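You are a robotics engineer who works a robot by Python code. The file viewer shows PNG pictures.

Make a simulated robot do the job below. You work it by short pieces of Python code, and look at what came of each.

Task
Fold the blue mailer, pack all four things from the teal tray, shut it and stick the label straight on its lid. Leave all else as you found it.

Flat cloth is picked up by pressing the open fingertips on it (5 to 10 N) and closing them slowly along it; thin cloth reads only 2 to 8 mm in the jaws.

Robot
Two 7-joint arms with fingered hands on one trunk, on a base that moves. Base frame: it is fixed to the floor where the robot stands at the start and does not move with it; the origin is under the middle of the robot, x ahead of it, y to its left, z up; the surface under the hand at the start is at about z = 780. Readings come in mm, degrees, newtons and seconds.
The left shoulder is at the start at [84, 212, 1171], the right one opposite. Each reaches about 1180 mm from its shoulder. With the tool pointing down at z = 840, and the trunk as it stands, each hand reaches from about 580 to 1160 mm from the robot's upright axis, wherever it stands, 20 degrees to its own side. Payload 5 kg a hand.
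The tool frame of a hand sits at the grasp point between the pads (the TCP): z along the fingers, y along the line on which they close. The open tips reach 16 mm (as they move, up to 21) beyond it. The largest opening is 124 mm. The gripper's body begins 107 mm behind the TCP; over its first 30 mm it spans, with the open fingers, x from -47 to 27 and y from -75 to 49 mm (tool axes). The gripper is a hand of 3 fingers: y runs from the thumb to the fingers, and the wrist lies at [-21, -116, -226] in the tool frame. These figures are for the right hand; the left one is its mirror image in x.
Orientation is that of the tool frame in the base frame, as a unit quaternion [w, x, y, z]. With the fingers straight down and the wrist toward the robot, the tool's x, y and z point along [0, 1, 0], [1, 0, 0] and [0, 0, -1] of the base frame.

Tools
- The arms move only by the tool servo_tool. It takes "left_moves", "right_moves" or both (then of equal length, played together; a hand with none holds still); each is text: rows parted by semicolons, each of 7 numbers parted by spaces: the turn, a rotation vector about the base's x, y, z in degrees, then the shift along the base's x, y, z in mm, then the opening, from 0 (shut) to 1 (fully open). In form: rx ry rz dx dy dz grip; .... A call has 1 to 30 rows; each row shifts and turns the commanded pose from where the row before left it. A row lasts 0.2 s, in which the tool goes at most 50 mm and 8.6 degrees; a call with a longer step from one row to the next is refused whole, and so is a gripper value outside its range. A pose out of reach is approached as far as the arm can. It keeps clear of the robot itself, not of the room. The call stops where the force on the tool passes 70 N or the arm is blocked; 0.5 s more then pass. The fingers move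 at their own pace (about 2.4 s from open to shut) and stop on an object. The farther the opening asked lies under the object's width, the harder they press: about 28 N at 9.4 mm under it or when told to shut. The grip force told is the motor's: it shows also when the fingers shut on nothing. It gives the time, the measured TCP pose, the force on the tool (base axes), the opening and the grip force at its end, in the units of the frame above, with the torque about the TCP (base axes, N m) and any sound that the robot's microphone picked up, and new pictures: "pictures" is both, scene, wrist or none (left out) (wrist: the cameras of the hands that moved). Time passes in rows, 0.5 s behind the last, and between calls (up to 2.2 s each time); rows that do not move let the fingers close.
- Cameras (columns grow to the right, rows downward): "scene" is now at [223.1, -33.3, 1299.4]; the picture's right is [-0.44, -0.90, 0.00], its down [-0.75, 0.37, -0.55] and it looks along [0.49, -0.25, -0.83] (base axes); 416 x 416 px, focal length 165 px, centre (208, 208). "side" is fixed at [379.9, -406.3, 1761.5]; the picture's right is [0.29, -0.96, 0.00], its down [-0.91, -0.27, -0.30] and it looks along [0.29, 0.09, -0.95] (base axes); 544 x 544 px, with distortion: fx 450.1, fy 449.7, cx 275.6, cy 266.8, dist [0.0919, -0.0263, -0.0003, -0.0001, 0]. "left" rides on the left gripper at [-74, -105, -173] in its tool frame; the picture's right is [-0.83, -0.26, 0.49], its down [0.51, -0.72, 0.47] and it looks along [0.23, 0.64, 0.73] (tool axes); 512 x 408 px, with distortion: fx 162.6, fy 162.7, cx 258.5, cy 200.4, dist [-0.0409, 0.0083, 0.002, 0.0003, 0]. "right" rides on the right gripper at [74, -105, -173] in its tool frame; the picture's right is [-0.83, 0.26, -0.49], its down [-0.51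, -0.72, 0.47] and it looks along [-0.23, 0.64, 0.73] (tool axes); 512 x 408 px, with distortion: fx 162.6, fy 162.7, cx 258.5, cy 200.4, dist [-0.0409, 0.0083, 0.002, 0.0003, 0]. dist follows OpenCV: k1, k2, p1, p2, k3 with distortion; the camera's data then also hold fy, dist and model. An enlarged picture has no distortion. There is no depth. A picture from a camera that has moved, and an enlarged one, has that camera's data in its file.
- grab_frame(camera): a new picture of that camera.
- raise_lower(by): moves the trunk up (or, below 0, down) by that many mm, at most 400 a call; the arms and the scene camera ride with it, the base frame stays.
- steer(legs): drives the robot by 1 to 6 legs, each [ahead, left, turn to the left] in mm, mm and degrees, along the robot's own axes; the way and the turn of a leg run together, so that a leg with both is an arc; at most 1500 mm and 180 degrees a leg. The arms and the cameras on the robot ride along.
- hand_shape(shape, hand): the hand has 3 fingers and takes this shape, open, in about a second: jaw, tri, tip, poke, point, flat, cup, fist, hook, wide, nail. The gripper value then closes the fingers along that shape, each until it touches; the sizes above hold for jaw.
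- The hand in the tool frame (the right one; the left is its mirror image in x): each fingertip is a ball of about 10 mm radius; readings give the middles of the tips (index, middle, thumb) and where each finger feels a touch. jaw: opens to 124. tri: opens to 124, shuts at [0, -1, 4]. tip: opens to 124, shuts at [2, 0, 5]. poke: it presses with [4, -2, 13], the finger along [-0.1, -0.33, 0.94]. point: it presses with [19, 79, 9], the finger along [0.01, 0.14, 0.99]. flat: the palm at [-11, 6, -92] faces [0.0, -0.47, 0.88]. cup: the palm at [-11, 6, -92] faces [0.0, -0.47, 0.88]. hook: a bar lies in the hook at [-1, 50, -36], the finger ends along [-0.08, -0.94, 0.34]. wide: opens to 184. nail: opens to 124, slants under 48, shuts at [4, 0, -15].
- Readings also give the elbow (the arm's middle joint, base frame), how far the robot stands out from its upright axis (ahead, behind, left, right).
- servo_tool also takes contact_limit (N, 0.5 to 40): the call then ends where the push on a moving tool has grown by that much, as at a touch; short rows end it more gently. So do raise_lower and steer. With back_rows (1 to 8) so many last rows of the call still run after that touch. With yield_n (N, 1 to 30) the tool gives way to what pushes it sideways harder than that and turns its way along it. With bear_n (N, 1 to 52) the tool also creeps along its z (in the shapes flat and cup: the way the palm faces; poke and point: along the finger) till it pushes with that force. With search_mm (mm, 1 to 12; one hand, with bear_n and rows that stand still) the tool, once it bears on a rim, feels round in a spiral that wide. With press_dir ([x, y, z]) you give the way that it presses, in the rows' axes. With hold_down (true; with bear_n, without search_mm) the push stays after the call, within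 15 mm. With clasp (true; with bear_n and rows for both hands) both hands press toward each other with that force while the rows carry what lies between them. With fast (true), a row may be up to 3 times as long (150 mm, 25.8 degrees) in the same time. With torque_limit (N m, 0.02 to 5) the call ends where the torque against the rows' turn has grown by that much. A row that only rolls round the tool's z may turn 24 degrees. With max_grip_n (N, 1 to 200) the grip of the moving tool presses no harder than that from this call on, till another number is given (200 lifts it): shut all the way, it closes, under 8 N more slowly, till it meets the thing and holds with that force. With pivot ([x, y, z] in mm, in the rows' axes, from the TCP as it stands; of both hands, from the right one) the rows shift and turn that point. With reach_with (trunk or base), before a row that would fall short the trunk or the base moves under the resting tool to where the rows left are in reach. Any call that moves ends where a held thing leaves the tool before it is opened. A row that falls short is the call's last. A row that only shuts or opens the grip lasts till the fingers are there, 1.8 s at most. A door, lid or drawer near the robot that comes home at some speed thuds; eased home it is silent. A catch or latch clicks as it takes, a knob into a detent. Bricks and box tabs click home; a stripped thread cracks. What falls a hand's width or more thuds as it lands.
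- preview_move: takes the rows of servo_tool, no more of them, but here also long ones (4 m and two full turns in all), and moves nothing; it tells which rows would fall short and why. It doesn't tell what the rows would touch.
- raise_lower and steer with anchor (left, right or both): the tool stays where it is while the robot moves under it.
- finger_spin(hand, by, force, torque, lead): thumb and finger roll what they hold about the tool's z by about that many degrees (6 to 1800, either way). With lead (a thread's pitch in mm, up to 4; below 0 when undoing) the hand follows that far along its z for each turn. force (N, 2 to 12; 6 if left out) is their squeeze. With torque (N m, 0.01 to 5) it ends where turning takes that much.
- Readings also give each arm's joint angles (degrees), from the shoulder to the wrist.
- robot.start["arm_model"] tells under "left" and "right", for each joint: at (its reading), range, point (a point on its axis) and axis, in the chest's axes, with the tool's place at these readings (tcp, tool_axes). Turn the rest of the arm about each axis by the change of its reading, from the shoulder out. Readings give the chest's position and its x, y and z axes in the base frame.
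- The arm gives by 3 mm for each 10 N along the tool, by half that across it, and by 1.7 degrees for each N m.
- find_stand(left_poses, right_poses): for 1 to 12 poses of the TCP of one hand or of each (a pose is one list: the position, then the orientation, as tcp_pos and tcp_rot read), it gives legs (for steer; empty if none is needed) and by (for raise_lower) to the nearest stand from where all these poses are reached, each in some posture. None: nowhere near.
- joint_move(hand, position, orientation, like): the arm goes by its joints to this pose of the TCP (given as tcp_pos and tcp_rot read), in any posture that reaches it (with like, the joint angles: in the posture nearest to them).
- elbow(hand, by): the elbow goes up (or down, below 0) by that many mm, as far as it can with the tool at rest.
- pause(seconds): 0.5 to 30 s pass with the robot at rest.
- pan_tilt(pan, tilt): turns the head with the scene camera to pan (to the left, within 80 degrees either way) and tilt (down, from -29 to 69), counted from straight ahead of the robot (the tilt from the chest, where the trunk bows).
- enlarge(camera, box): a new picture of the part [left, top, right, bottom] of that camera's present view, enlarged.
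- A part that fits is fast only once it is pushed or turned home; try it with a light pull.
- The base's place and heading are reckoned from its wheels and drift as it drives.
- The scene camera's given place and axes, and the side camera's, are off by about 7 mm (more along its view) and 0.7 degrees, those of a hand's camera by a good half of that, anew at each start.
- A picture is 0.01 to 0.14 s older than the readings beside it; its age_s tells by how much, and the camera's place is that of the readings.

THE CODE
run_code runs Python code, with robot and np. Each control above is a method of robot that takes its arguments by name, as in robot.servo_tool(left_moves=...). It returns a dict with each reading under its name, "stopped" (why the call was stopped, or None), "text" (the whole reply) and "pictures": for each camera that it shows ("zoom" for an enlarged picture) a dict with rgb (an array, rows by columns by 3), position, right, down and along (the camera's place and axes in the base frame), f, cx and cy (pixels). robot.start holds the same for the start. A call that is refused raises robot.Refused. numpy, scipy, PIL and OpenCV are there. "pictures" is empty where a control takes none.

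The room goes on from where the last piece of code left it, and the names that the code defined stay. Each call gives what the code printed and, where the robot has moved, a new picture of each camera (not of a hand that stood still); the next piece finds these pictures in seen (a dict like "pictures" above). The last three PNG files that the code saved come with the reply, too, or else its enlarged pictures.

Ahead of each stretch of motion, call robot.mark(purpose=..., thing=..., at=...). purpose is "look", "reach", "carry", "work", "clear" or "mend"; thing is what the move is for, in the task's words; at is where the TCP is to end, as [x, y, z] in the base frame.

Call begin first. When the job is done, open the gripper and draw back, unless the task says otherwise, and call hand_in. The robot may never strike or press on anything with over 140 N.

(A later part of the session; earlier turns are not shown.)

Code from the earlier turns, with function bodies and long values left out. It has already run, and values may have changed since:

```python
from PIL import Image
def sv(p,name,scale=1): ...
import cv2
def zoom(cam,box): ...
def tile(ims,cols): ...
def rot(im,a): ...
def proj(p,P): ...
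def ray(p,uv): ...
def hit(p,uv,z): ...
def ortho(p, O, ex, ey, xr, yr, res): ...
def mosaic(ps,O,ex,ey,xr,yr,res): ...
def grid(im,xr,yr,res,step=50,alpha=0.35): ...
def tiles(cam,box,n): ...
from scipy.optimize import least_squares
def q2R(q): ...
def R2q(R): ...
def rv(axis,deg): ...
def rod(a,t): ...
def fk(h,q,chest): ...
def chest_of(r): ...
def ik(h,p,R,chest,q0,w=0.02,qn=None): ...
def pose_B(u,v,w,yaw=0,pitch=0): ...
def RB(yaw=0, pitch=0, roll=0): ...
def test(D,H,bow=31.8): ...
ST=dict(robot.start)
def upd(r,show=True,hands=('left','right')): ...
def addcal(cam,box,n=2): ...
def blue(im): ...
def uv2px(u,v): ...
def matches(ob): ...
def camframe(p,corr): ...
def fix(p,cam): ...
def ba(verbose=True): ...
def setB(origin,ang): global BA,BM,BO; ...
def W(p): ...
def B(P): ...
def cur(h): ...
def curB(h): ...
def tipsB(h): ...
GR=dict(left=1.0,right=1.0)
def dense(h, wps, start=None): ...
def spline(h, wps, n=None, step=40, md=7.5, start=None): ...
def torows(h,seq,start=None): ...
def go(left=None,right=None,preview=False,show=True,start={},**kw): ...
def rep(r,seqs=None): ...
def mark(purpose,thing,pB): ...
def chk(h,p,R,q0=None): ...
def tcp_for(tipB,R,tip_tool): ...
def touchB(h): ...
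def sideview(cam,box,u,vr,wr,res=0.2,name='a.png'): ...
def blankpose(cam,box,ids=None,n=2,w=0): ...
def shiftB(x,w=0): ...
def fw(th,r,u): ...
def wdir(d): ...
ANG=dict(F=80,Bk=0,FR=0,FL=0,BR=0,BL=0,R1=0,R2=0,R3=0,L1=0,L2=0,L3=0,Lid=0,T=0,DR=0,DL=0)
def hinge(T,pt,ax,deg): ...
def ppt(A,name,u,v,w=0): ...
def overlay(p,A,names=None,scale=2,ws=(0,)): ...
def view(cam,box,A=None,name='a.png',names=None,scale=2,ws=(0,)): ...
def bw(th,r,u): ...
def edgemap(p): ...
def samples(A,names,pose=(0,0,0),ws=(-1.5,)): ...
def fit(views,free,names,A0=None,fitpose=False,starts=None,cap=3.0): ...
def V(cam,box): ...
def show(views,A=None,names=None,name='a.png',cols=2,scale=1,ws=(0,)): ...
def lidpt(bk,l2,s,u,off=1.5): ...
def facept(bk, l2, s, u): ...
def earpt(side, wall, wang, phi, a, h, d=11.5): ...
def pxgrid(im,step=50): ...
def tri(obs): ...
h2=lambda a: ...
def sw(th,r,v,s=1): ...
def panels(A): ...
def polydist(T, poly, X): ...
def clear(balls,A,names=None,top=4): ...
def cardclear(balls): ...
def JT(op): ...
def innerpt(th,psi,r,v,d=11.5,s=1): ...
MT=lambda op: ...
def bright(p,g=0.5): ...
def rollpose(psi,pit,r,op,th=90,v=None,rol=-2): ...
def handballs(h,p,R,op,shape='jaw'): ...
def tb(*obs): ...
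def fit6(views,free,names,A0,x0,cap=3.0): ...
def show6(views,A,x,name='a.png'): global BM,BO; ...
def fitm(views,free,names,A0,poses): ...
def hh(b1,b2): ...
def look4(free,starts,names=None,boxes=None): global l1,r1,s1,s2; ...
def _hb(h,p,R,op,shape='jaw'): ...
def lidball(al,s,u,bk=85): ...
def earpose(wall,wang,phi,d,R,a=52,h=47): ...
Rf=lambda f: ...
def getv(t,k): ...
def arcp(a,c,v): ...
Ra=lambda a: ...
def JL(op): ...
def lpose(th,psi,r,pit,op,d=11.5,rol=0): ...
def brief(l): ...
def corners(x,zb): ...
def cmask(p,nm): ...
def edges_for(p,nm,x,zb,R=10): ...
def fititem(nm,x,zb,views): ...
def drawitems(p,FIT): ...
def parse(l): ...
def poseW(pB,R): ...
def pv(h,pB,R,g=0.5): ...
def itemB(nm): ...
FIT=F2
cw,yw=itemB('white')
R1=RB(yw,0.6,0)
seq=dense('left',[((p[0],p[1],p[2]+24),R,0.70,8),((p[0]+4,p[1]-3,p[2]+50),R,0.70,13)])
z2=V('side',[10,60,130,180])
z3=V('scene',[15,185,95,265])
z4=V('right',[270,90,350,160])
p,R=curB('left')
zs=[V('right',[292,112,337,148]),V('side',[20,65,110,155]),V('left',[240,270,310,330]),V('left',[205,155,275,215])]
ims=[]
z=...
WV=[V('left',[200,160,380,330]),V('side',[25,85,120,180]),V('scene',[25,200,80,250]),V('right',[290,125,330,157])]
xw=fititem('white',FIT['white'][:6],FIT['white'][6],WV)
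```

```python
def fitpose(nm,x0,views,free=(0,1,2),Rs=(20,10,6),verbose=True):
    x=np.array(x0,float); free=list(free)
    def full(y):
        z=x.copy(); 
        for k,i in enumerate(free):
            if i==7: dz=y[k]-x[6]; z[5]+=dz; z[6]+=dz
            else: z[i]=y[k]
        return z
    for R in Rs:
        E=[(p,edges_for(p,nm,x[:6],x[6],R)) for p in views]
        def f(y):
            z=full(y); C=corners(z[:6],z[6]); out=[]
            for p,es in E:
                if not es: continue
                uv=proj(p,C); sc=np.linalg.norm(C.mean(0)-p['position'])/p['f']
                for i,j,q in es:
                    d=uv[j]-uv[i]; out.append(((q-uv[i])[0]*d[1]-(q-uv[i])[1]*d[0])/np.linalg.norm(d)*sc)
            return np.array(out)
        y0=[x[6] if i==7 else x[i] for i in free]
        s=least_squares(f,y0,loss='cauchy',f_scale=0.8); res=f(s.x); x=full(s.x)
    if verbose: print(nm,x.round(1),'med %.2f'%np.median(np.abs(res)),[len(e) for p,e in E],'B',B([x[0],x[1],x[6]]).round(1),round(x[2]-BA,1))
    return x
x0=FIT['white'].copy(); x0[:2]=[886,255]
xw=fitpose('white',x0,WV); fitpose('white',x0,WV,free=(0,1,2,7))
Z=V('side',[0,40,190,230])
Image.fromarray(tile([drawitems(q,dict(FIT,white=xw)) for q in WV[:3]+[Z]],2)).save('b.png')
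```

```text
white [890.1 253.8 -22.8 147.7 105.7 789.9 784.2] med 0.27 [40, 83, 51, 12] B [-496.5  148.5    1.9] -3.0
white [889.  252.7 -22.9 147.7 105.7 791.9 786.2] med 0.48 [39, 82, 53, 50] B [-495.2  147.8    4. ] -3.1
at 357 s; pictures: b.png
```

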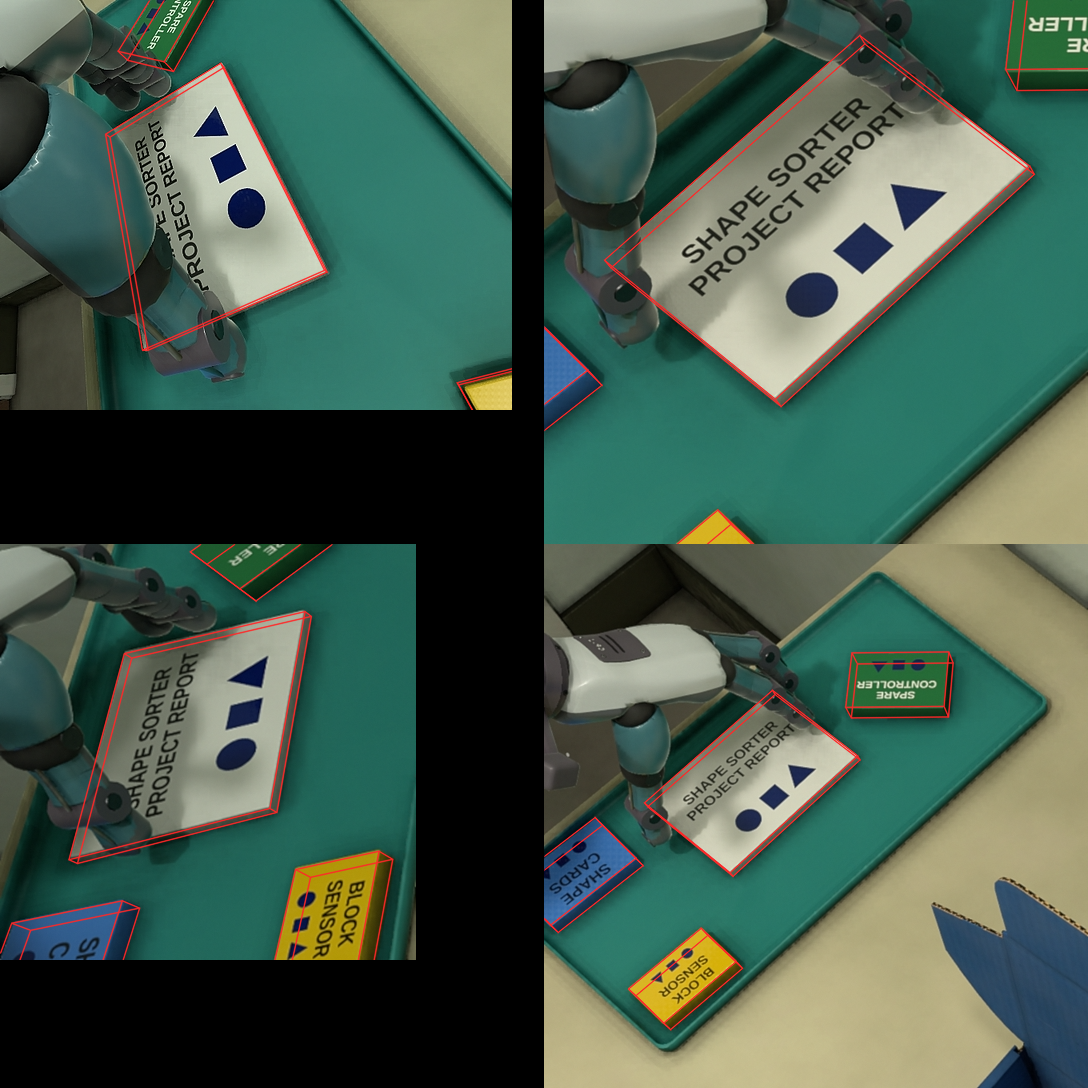

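```python
FIT['white']=xw; cw,yw=itemB('white'); Rw=RB(yw,0.9,1.0)
pg=cw+RB(yw,0,0)@np.array([-3,0,0])
Cg=np.array([B(c) for c in corners(FIT['green'][:6],FIT['green'][6])[:4]]); print(Cg.round(0))
for t in ([-8,88,-6],[16,88,-6]):
    q=(pg+Rw@np.array(t,float))[:2]; print(q.round(0),min(np.linalg.norm(q-(Cg[i,:2]*(1-s)+Cg[(i+1)%4,:2]*s)) for i in range(4) for s in np.linspace(0,1,30)).round(1))
mark('mend','project report booklet (grip anew after it slipped)',(pg[0],pg[1],7))
g=155/184
seq=dense('left',[((pg[0],pg[1],24),Rw,g,5),((pg[0],pg[1],11),Rw,g,7)])
r=go(left=seq,max_grip_n=14)
p,R=curB('left')
r=go(left=[(np.array([pg[0],pg[1],p[2]]),Rw,g)]*5,bear_n=11)
z=V('left',[200,160,380,330]); z2=V('side',[10,60,130,180]); Image.fromarray(tile([z['rgb'],z2['rgb']],2)).save('a.png')
```

```text
[[-443.  344.   15.]
 [-409.  298.   15.]
 [-476.  247.   15.]
 [-510.  292.   15.]]
[-481.  236.] 12.5
[-505.  237.] 29.1
t 359.1 stopped: None
  | left joints allow a turn about the tool's z of: [80.0, -150.0]
left tcpB [-493.8  146.8   11.2] err [-0.3 -1.6  0.2] 0.3deg F [0.5 0.3 0.2] T [-0.01  0.02  0.  ] open 154.6 gf 0.1
   tips [[-479.7, 232.9, 17.6], [-506.0, 234.2, 17.4], [-497.8, 59.0, 17.7]] tool [[-9.6, 86.8, -5.6], [16.7, 86.8, -4.8], [-0.3, -87.8, -7.5]]
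   q [62.6, 53.8, -59.8, 73.7, 59.9, -39.5, 11.5] elbowB [-561. -398.  349.]
t 360.5 stopped: None
  | left_mean force: [-0.17, 0.01, 7.63]
  | left_touch: [-, [10.8, 92.0, 5.4], [-0.1, -88.0, 1.4]]
  | right_mean force: [0.1, -0.16, 0.23]
  | left joints allow a turn about the tool's z of: [80.0, -150.0]
left tcpB [-493.8  149.4    4.2] err [-0.3  1.1 -7. ] 0.3deg F [-1.1 -0.9 11.3] T [-0.06  0.03 -0.07] open 155.2 gf 0.0
   tips [[-479.6, 235.5, 11.4], [-503.7, 238.5, 12.5], [-498.3, 62.0, 10.4]] tool [[-9.6, 86.8, -5.6], [14.6, 88.6, -6.2], [0.0, -87.4, -8.0]]
   q [62.1, 53.2, -59.6, 72.5, 60.1, -38.3, 10.8] elbowB [-554. -392.  346.]
at 361 s; pictures: scene, left, side, a.png
```

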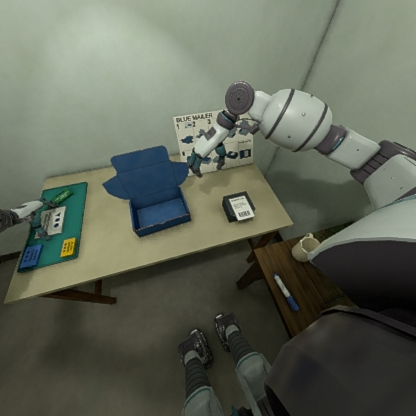

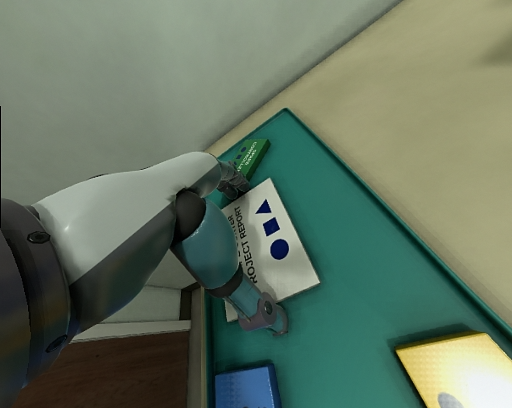

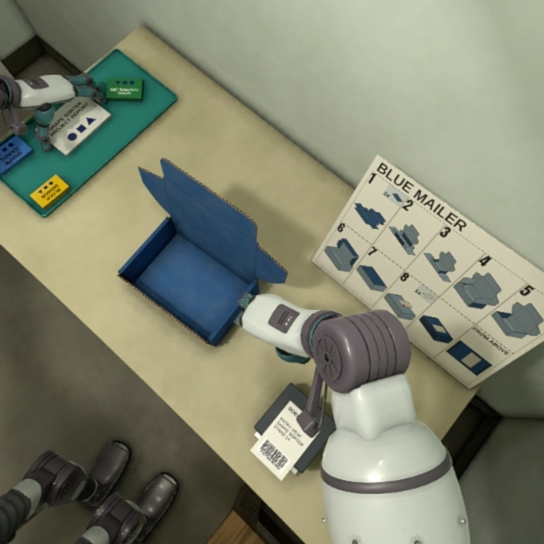

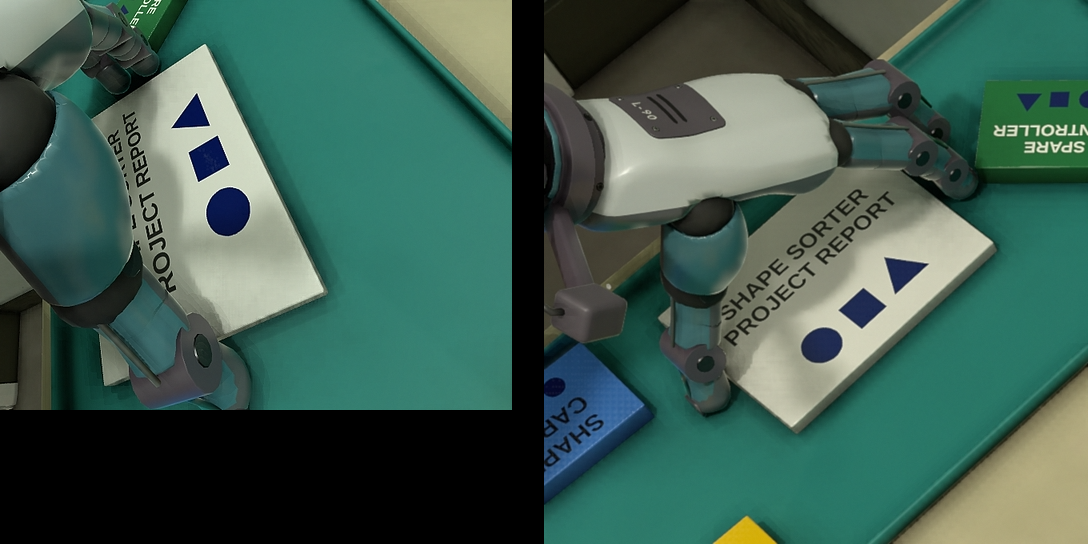

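```python
p,R=curB('left'); R1=rv([0,1,0],0.6)@rv([1,0,0],-0.4)@R
seq=[(p+np.array([0,-0.6,0]),R1,g)]*3+[(p+np.array([0,-0.6,0]),R1,0.72)]*5
r=go(left=seq,bear_n=17,max_grip_n=14)
z=V('left',[200,160,380,330]); z2=V('side',[10,60,130,180]); z3=V('left',[205,155,275,215]); z4=V('side',[60,80,110,130]); Image.fromarray(tile([z['rgb'],z2['rgb'],bright(z3,0.6)['rgb'],bright(z4,.6)['rgb']],2)).save('a.png'); print(touchB('left'))
```

```text
t 362.7 stopped: None
  | left_mean force: [-1.25, 0.1, 18.16]
  | left_touch: [[-8.3, 72.2, 3.7], [10.0, 83.7, 9.7], [0.1, -82.8, -1.8]]
  | right_mean force: [0.07, 0.22, 0.14]
  | left joints allow a turn about the tool's z of: [80.0, -150.0]
left tcpB [-494.1  151.2    8.3] err [-0.2  2.4  4.1] 1.2deg F [ 0.1 -1.  19.1] T [ 0.27 -0.03  0.05] open 141.3 gf 14.2
   tips [[-481.8, 228.2, 9.8], [-505.9, 232.8, 12.2], [-498.8, 65.2, 10.4]] tool [[-8.4, 77.5, 0.8], [16.0, 80.9, -0.9], [0.4, -86.1, -4.9]]
   q [62.1, 53.3, -59.4, 72.8, 59.4, -38.0, 11.4] elbowB [-556. -394.  345.]
[array([-482.2,  223. ,    6.8]), array([-500. ,  235.6,    1.6]), array([-498.4,   68.5,    7.4])]
at 363 s; pictures: scene, left, side, a.png
```

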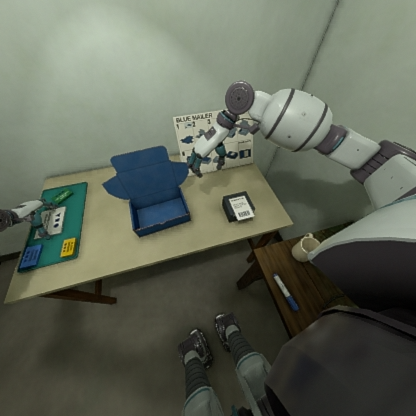

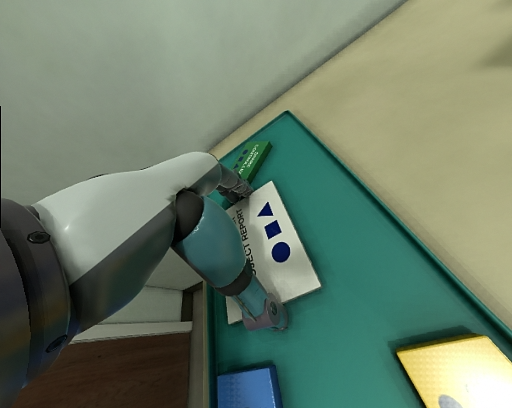

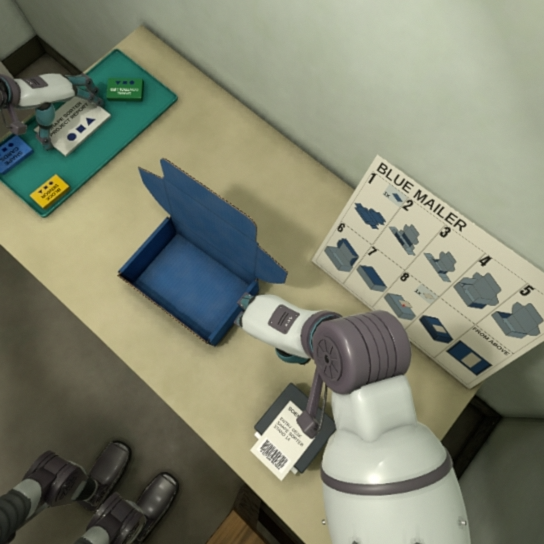

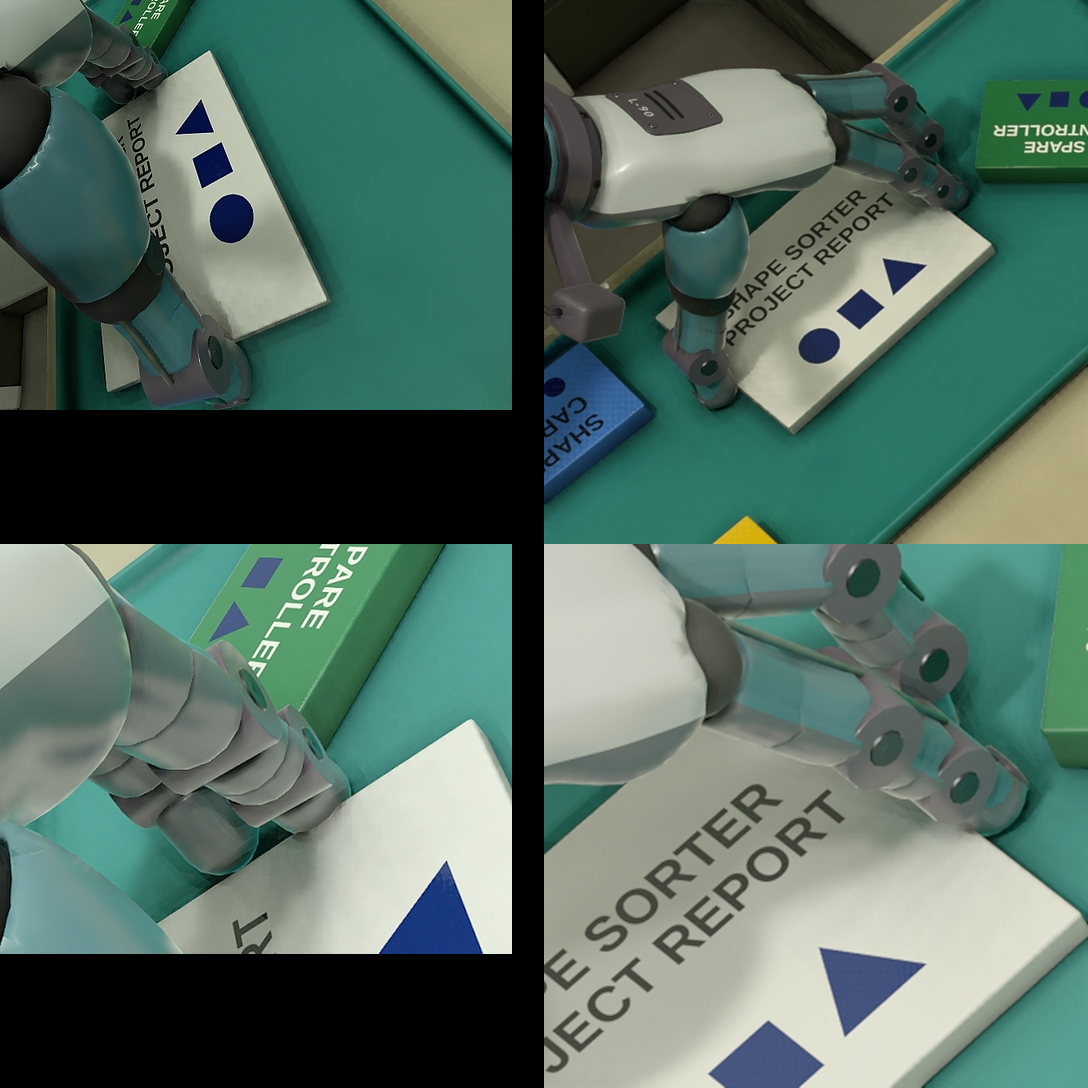

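```python
mark('carry','project report booklet into the blue mailer',(0,5,12))
p,R=curB('left')
seq=[(p+np.array([0,0,h]),R,0.72) for h in (3,6,10,16,22)]
r=go(left=seq)
z=V('left',[200,160,380,330]); z2=V('side',[10,60,130,180]); z3=V('left',[205,155,275,215]); z4=V('right',[290,122,335,158]); Image.fromarray(tile([z['rgb'],z2['rgb'],bright(z3,0.6)['rgb'],bright(z4,.6)['rgb']],2)).save('a.png'); print(touchB('left'))
```

```text
t 364.1 stopped: None
  | left_touch: [[-7.6, 65.1, 13.2], -, [0.4, -62.8, 0.2]]
  | left joints allow a turn about the tool's z of: [80.0, -150.0]
left tcpB [-494.   149.8   22. ] err [ 0.1 -1.5 -8.3] 0.5deg F [ 0.4 -0.8  4.2] T [ 0.45 -0.04 -0.02] open 132.3 gf 9.0
   tips [[-482.9, 215.5, 17.5], [-505.1, 222.6, 21.4], [-497.6, 78.4, 19.7]] tool [[-7.9, 66.1, 5.9], [14.7, 72.1, 2.7], [0.0, -71.5, 0.6]]
   q [62.5, 54.2, -58.9, 74.6, 59.2, -39.8, 12.1] elbowB [-561. -398.  354.]
[array([-483.5,  214.7,   10.2]), array([-497.5,   87.1,   20.3])]
at 364 s; pictures: scene, left, side, a.png
```

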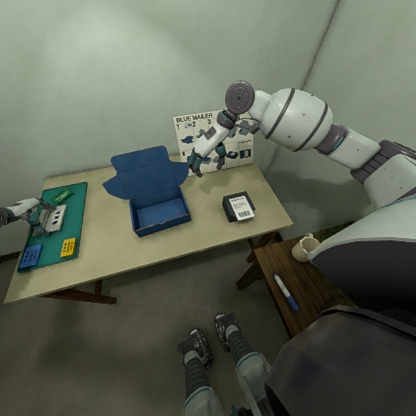

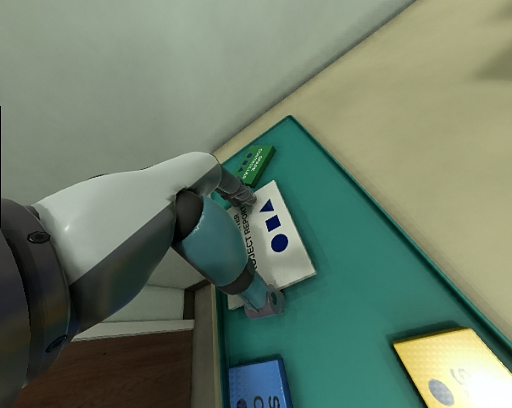

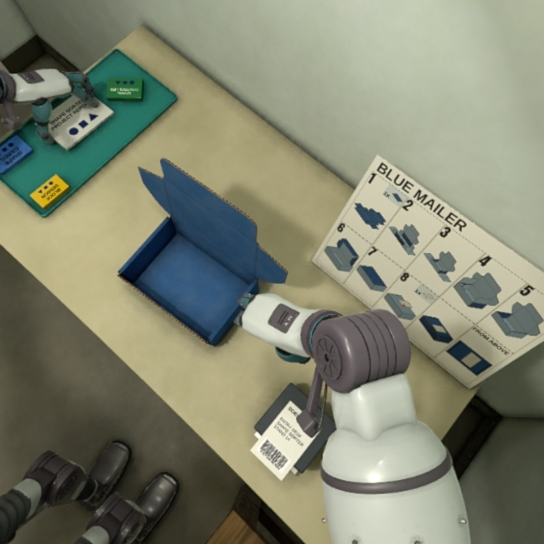

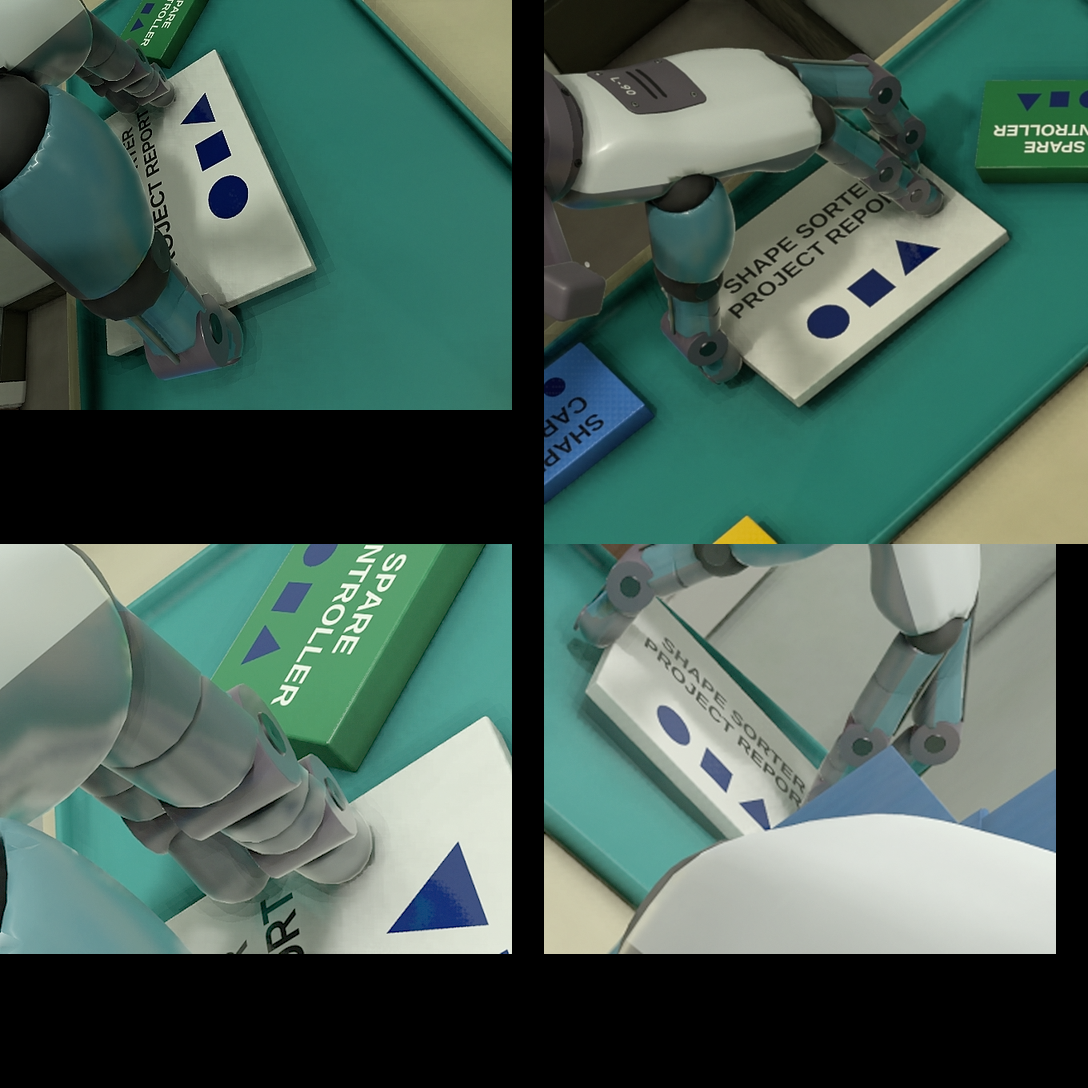

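```python
p,R=curB('left'); ti=tipsB('left')[0]
def about(p,R,c,Q): return c+Q@(p-c),Q@R
ax=RB(yw,0,0)[:,0]*-1
mark('mend','project report booklet (lay it back flat)',p+np.array([0,0,10]))
seq=[about(p,R,ti,rv(ax,a))+(0.72,) for a in (1.8,3.6)]
p2,R2=seq[-1][:2]
seq+=[(p2+np.array([0,-1,2.]),R2,0.80),(p2+np.array([0,-2,6.]),R2,0.80),(p2+np.array([0,-3,14.]),R2,0.80)]
r=go(left=seq)
cb,yb=itemB('blue'); Rb=RB(yb,1.2,0); eb=RB(yb,0,0)[:,1]; xb=RB(yb,0,0)[:,0]; gb=96/184; print(cb,yb)
def atb(a,w): q=cb+eb*(a+58)-xb*3; return np.array([q[0],q[1],w+4.2])
mark('reach','blue shape cards pack on the teal tray',atb(-43,12.3))
seq=spline('left',[((p[0]-12,p[1]-35,52),RB(yw-1,3,0),gb),(atb(-50,48),Rb,gb),(atb(-55,30),Rb,gb)],step=24)
r=go(left=seq)
z=V('left',[200,160,380,380]); z2=V('side',[0,80,130,210]); Image.fromarray(tile([drawitems(z,FIT),drawitems(z2,FIT)],2)).save('a.png')
```

```text
t 365.7 stopped: None
  | left joints allow a turn about the tool's z of: [90.0, -170.0]
left tcpB [-492.6  145.4   29.9] err [ 1.4 -1.2 -1.9] 0.6deg F [-0.2  0.7  0.5] T [ 0.   -0.01 -0.01] open 147.8 gf 0.1
   tips [[-479.2, 228.0, 39.1], [-503.5, 227.7, 38.7], [-497.1, 60.8, 28.7]] tool [[-9.2, 83.6, -3.1], [15.0, 82.1, -2.2], [0.4, -84.6, -5.2]]
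   q [60.7, 55.8, -57.8, 77.5, 56.8, -37.2, 14.7] elbowB [-565. -411.  354.]
[-549.3408331    -4.77443938    1.01353412] -7.357701724182814
t 367.7 stopped: None
  | left joints allow a turn about the tool's z of: [0.0, -170.0]
left tcpB [-548.    -2.5   33.3] err [-2.  -0.3 -0.9] 0.2deg F [-0.3  0.6 -0.9] T [ 0.02 -0.02 -0.03] open 92.0 gf 0.1
   tips [[-532.7, 50.4, 29.0], [-555.2, 55.0, 29.8], [-555.3, -55.8, 27.7]] tool [[-8.3, 54.3, 5.5], [14.6, 56.0, 4.7], [0.3, -53.9, 4.4]]
   q [51.4, 73.3, -58.6, 91.0, 71.0, -30.4, 6.2] elbowB [-627. -524.  427.]
at 368 s; pictures: scene, left, side, a.png
```

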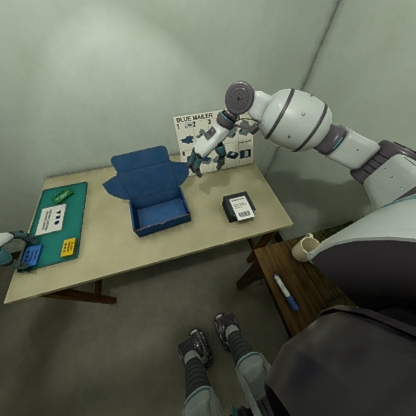

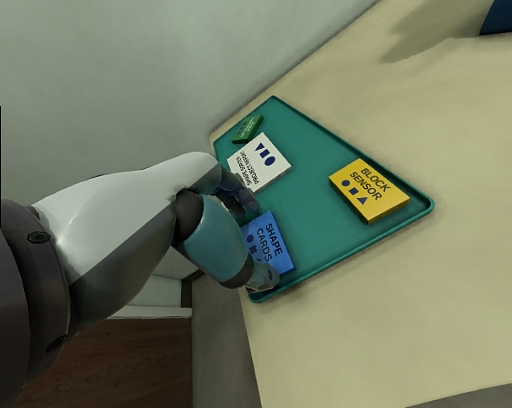

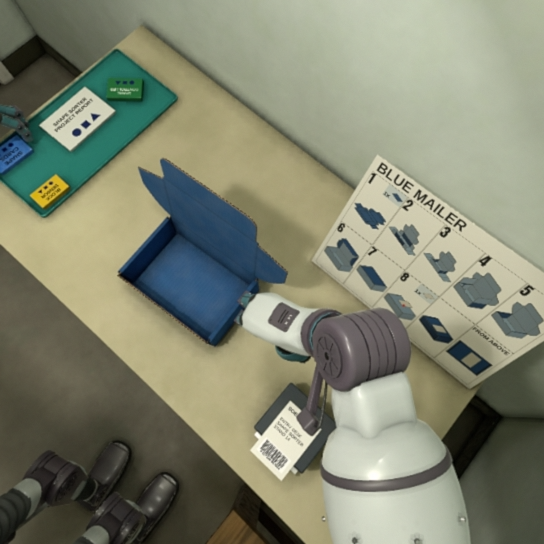

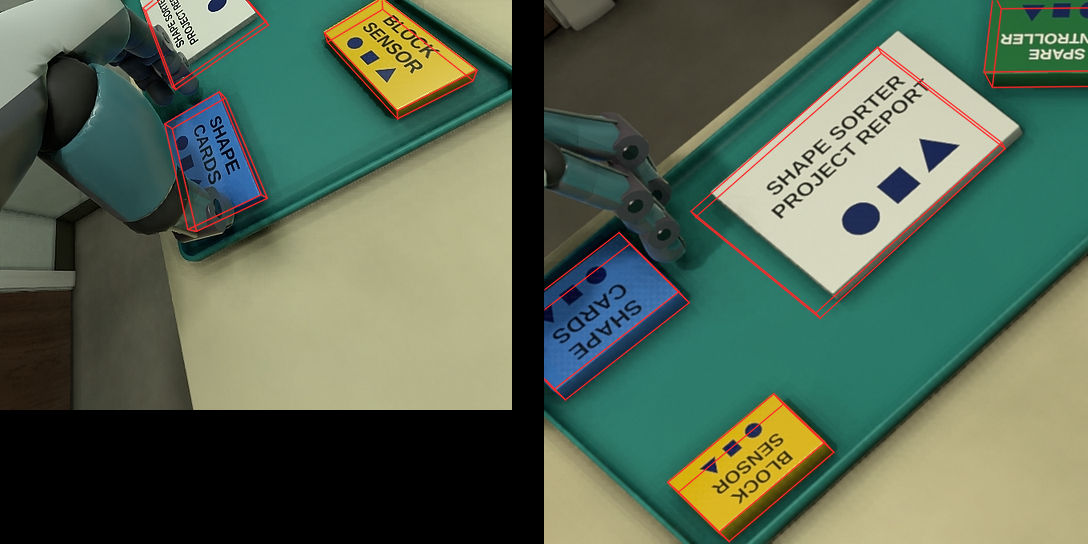

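```python
gb=0.555
def atb(a,w): q=cb+eb*(a+57.2)-xb*3; return np.array([q[0],q[1],w+5.6])
seq=[(atb(-55,24),Rb,gb),(atb(-54.5,20),Rb,gb),(atb(-52,18.3),Rb,gb),(atb(-47,18),Rb,gb),(atb(-42,17.6),Rb,gb),(atb(-43,14.5),Rb,gb),(atb(-43.5,11.7),Rb,gb)]
r=go(left=seq,max_grip_n=10,contact_limit=8)
z=V('left',[200,160,330,310]); z2=V('side',[0,100,90,190]); Image.fromarray(tile([drawitems(z,FIT),drawitems(z2,FIT)],2)).save('a.png'); print(touchB('left'))
```

```text
t 369.8 stopped: stopped in row 7 (left hand): the force on the tool changed by as much as was asked; the commanded pose now lies on the row's line, as far along as the tool got
  | left_touch: [-, -, [-0.2, -50.9, 8.8]]
  | left joints allow a turn about the tool's z of: [160.0, -170.0]
  | stopped in row 7 (left hand): the force on the tool changed by as much as was asked; the commanded pose now lies on the row's line, as far along as the tool got
left tcpB [-543.7    9.3   23.1] err [0.9 0.8 5.8] 0.6deg F [ 0.3 -0.8  0.1] T [-0.02  0.03 -0.01] open 103.5 gf 0.0
   tips [[-527.3, 67.5, 18.5], [-551.1, 70.9, 19.2], [-551.3, -50.1, 18.6]] tool [[-8.9, 59.8, 5.2], [15.2, 60.2, 4.5], [-0.1, -59.9, 3.9]]
   q [52.1, 70.9, -58.4, 88.9, 70.0, -31.9, 5.9] elbowB [-622. -514.  416.]
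[array([-550. ,  -41.2,   13.8])]
at 370 s; pictures: scene, left, side, a.png
```

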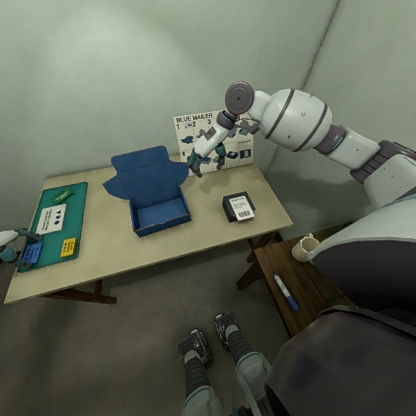

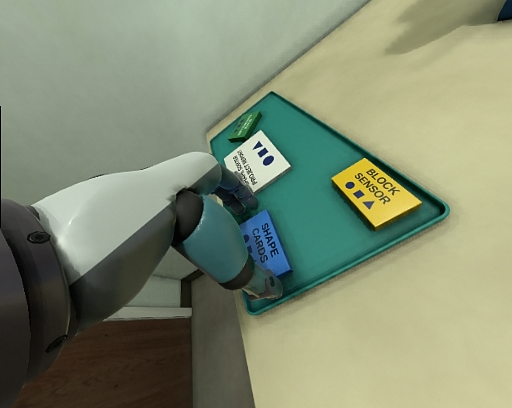

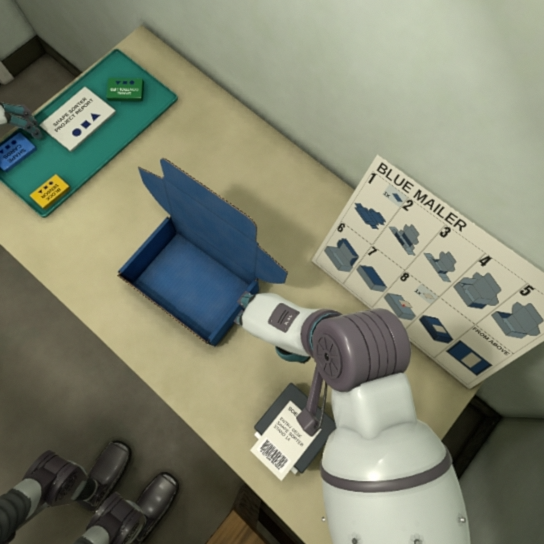

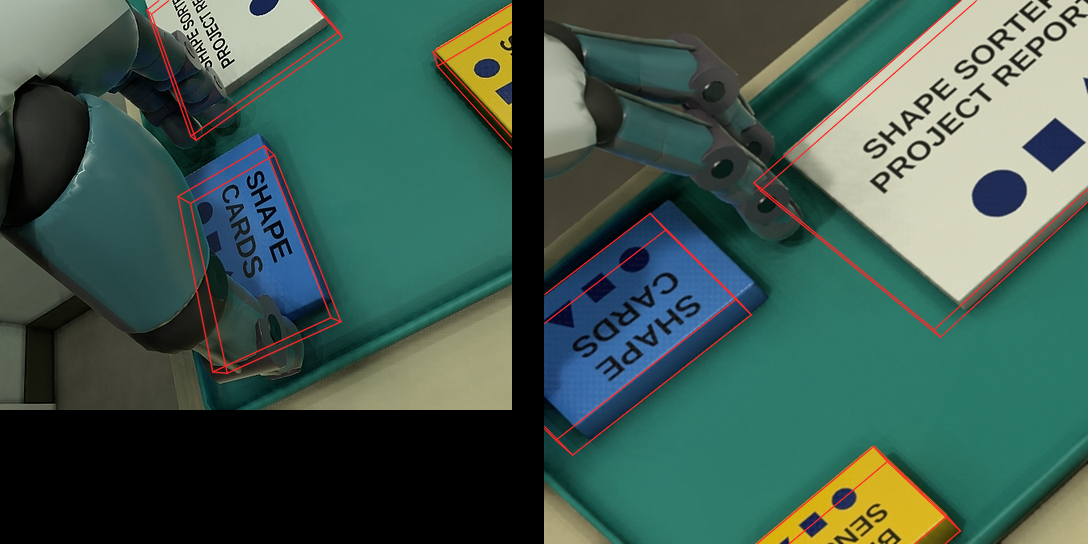

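```python
p,R=curB('left')
seq=[(p+eb*2.5,Rb,gb),(p+eb*5,Rb,gb),(p+eb*5,Rb,gb),(p+eb*2.5+[0,0,-1],Rb,gb),(p+eb*2+[0,0,-4],Rb,gb),(p+eb*2+[0,0,-6],Rb,gb),(p+eb*3+[0,0,-6],Rb,0.40),(p+eb*3+[0,0,-6],Rb,0.40)]
r=go(left=seq,max_grip_n=10)
z=V('left',[200,160,330,310]); z2=V('side',[0,100,90,190]); Image.fromarray(tile([z['rgb'],z2['rgb']],2)).save('a.png'); print(touchB('left'))
```

```text
t 372.1 stopped: None
  | left_touch: [[-8.8, 42.4, 5.9], [14.9, 42.0, 5.3], [-3.0, -54.9, 9.9]]
  | left joints allow a turn about the tool's z of: [0.0, -170.0]
left tcpB [-542.9   13.3   18.8] err [0.4 1.  1.7] 0.4deg F [-0.1 -0.1  1.2] T [-0.08 -0.01  0.  ] open 86.6 gf 9.7
   tips [[-527.4, 62.7, 14.5], [-552.4, 66.0, 15.4], [-550.4, -41.3, 13.2]] tool [[-9.0, 50.9, 5.7], [16.2, 51.0, 4.7], [0.4, -55.2, 4.1]]
   q [51.4, 70.6, -58.3, 88.4, 70.0, -30.2, 5.6] elbowB [-621. -512.  409.]
[array([-528.7,   54.3,   14.1]), array([-552.3,   57. ,   14.6]), array([-547. ,  -41.3,    7.5])]
at 372 s; pictures: scene, left, side, a.png
```

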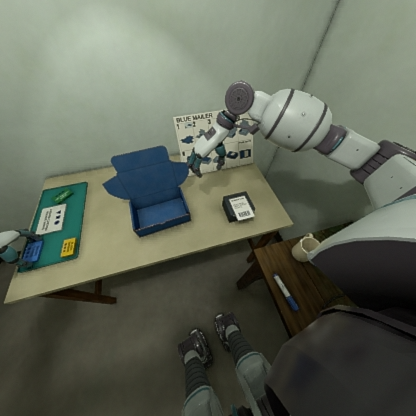

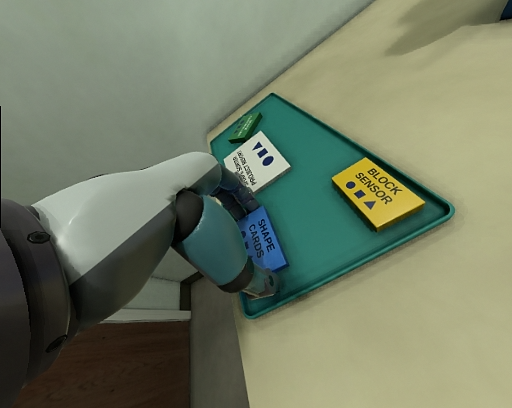

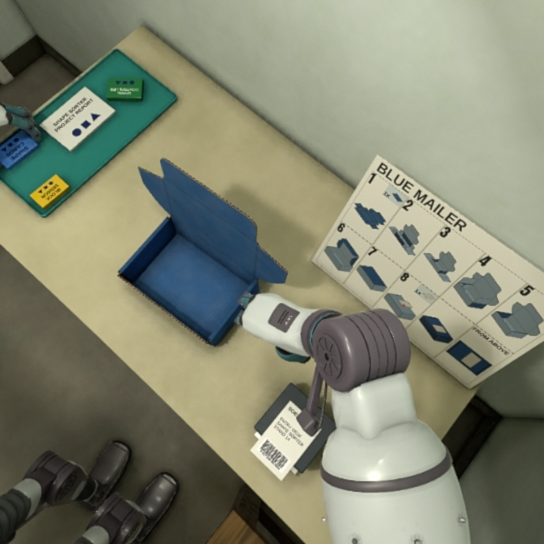

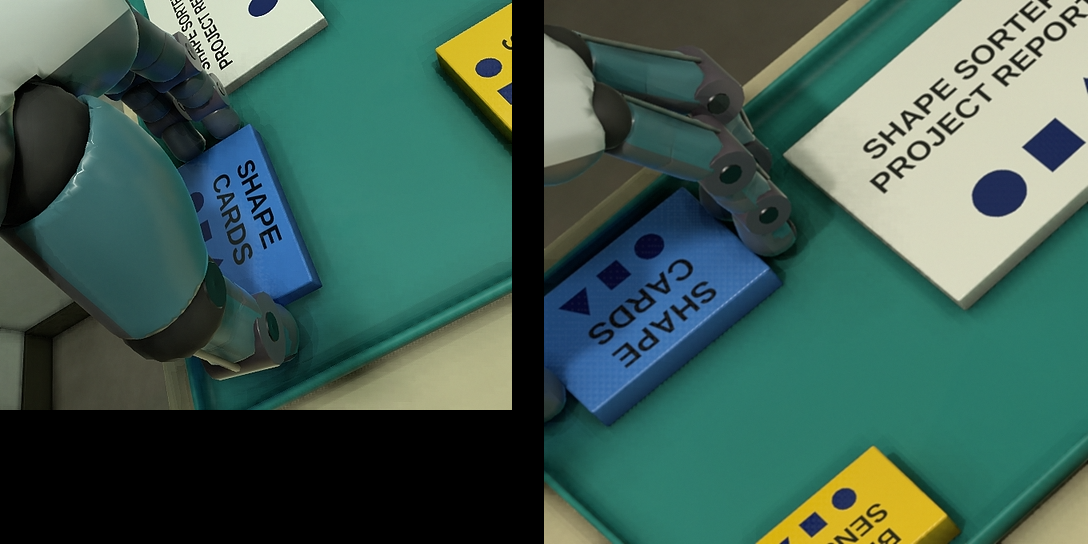

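```python
p,R=curB('left'); Rp=RB(-90,1.2,0); gg=0.40
tgt=np.array([1.5,-1,17.5])
mark('carry','blue shape cards pack into the blue mailer',tgt)
seq=[(p+np.array([0,0,6.]),R,gg)]
seq+=spline('left',[(p+np.array([6,-2,45]),RB(-9,1.2,0),gg),((-400,-10,112),RB(-36,1.2,0),gg),((-200,-18,135),RB(-68,1.2,0),gg),((-35,-4,122),RB(-88,1.2,0),gg),((0,-1,75),Rp,gg),(tgt+np.array([0,0,8]),Rp,gg)],step=34,start=seq[0])
print(min((clear(handballs('left',a,b,90),ANG,top=1)[0],a.round(0).tolist()) for a,b,c in seq), min(hh(handballs('left',a,b,90),handballs('right',*curB('right'),62))[0] for a,b,c in seq[-8:]))
r=go(left=seq,preview=True)
if 'every row' in r['text']:
    r=go(left=seq)
    if not r['stopped']: r=go(left=dense('left',[(tgt+np.array([0,0,-4]),Rp,gg,2.5)]),contact_limit=2.5)
z=V('left',[180,130,360,310]); z2=V('side',[100,190,280,370]); Image.fromarray(tile([z['rgb'],z2['rgb']],2)).save('a.png'); print(touchB('left'))
```

```text
((11.3, 'floor', 'thumb', 39), [2.0, -1.0, 26.0]) (133.5, 'index', 'index')
21 rows; every row is in reach
left fingertips at the last pose, as now bent (base frame): [[554.0, -209.0, 803.0], [578.0, -218.0, 803.0], [599.0, -113.0, 801.0]]
t 376.8 stopped: None
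  | left_touch: [[-8.0, 42.6, 5.4], [15.9, 41.9, 5.6], [0.5, -46.3, 3.9]]
  | left joints allow a turn about the tool's z of: [150.0, -180.0]
left tcpB [ 3.3 -1.1 22.4] err [ 1.8 -0.1 -3.1] 0.4deg F [ 0.3  0.4 -0.7] T [ 0.    0.   -0.01] open 82.1 gf 9.7
   tips [[53.3, -9.8, 18.5], [52.9, 14.3, 18.5], [-49.7, -1.6, 16.4]] tool [[-8.7, 49.9, 5.3], [15.4, 49.5, 5.3], [-0.6, -53.1, 4.5]]
   q [64.6, 32.5, -68.8, 92.4, 84.0, -60.1, -49.9] elbowB [-428. -294.  286.]
t 378.3 stopped: stopped in row 4 (left hand): the force on the tool changed by as much as was asked; the commanded pose now lies on the row's line, as far along as the tool got
  | left_touch: [[-7.6, 42.1, 6.1], [16.6, 41.4, 4.8], [1.0, -45.9, 4.2]]
  | left joints allow a turn about the tool's z of: [150.0, -180.0]
  | stopped in row 4 (left hand): the force on the tool changed by as much as was asked; the commanded pose now lies on the row's line, as far along as the tool got
left tcpB [ 0.8 -1.  17.2] err [-0.7 -0.   3.7] 0.1deg F [ 0.5 -0.3  1.9] T [-0.01 -0.04  0.  ] open 82.1 gf 9.9
   tips [[50.8, -9.8, 12.9], [49.7, 15.0, 12.2], [-53.0, -0.5, 13.3]] tool [[-8.7, 49.9, 5.3], [16.1, 48.8, 6.0], [0.4, -53.9, 2.8]]
   q [64.4, 32.5, -68.9, 92.1, 83.9, -60.2, -50.2] elbowB [-428. -298.  281.]
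[array([43. , -8.7, 11.9]), array([42.3, 15.5, 13.3]), array([-45. ,   0.1,  12.1])]
at 378 s; pictures: scene, left, side, a.png
```

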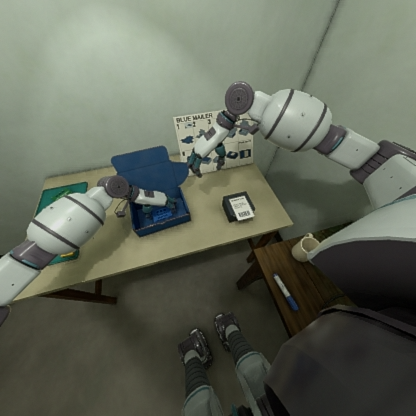

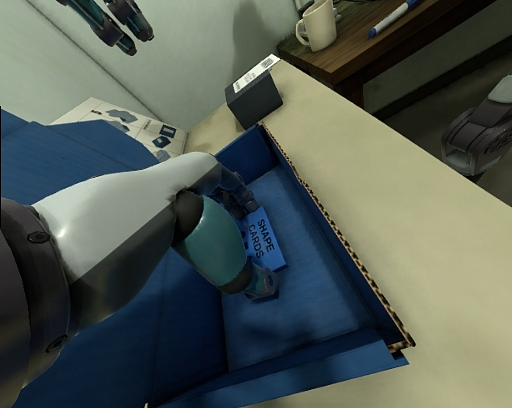

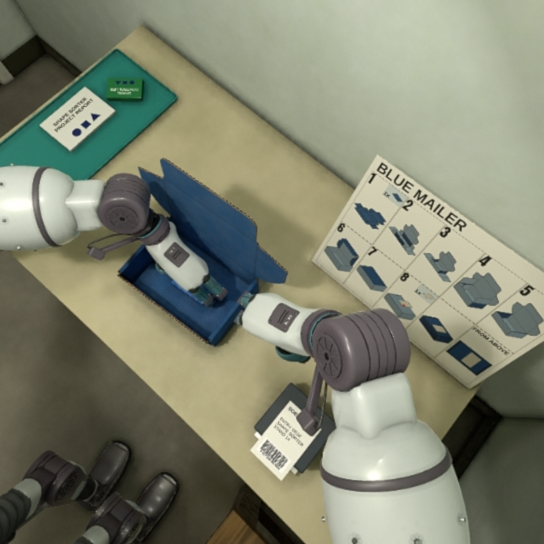

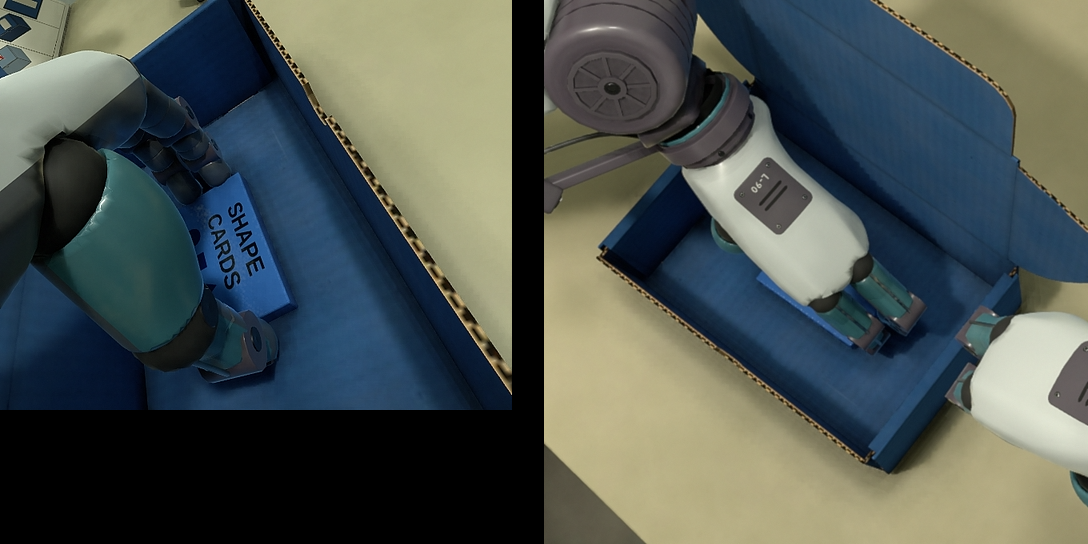

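```python
sv1=V('side',[30,60,160,170]); sv2=V('side',[95,65,155,115])
x0=FIT['white'].copy(); x0[:2]+=np.array([11,-5]); FIT['white']=fitpose('white',x0,[sv1],Rs=(25,12,6))
xg=fitpose('green',FIT['green'],[sv1,sv2])
Image.fromarray(tile([drawitems(sv1,FIT),drawitems(sv2,FIT)],2)).save('a.png')
cg,yg=itemB('green'); yg+=90; Rg=RB(yg,0.5,0); eg=RB(yg,0,0); pg=cg-eg[:,0]*3; pg[2]=18.5; print(cg,yg)
p,R=curB('left'); gopen=0.56; g2=74/184
mark('reach','green spare controller pack on the teal tray',pg)
seq=[(p+np.array([0,0,0.5]),R,gopen)]*2+[(p+np.array([0,0,3]),R,gopen)]
GR['left']=gopen
seq+=spline('left',[((0,-1,70),RB(-90,1,0),gopen),((-30,-6,122),RB(-86,1,0),gopen),((-200,-25,135),RB(-52,0,0),g2),((-370,90,115),RB(-5,0,0),g2),((pg[0]+4,pg[1]-14,62),RB(yg-3,0.5,0),g2),(pg+np.array([0,0,17]),Rg,g2)],step=40,start=seq[-1])
print(min((clear(handballs('left',a,b,100),ANG,top=1)[0],a.round(0).tolist()) for a,b,c in seq[4:]))
r=go(left=seq,preview=True)
```

```text
white [904.7 248.1 -23.5 147.7 105.7 789.9 784.2] med 0.16 [67] B [-496.2  164.1    1.9] -3.7
green [1015.3  169.   -72.9   84.7   56.7  797.3  783.1] med 0.09 [38, 84] B [-459.3  294.9    0.8] -53.1
[-459.50706553  295.39786185    1.01353412] 37.20474636042681
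((33.5, 'L2', 'thumb', 39), [-35.0, -7.0, 123.0])
23 rows; every row is in reach
left fingertips at the last pose, as now bent (base frame): [[1067.0, 174.0, 814.0], [1059.0, 196.0, 814.0], [965.0, 151.0, 815.0]]
at 378 s; pictures: scene, side, a.png
```

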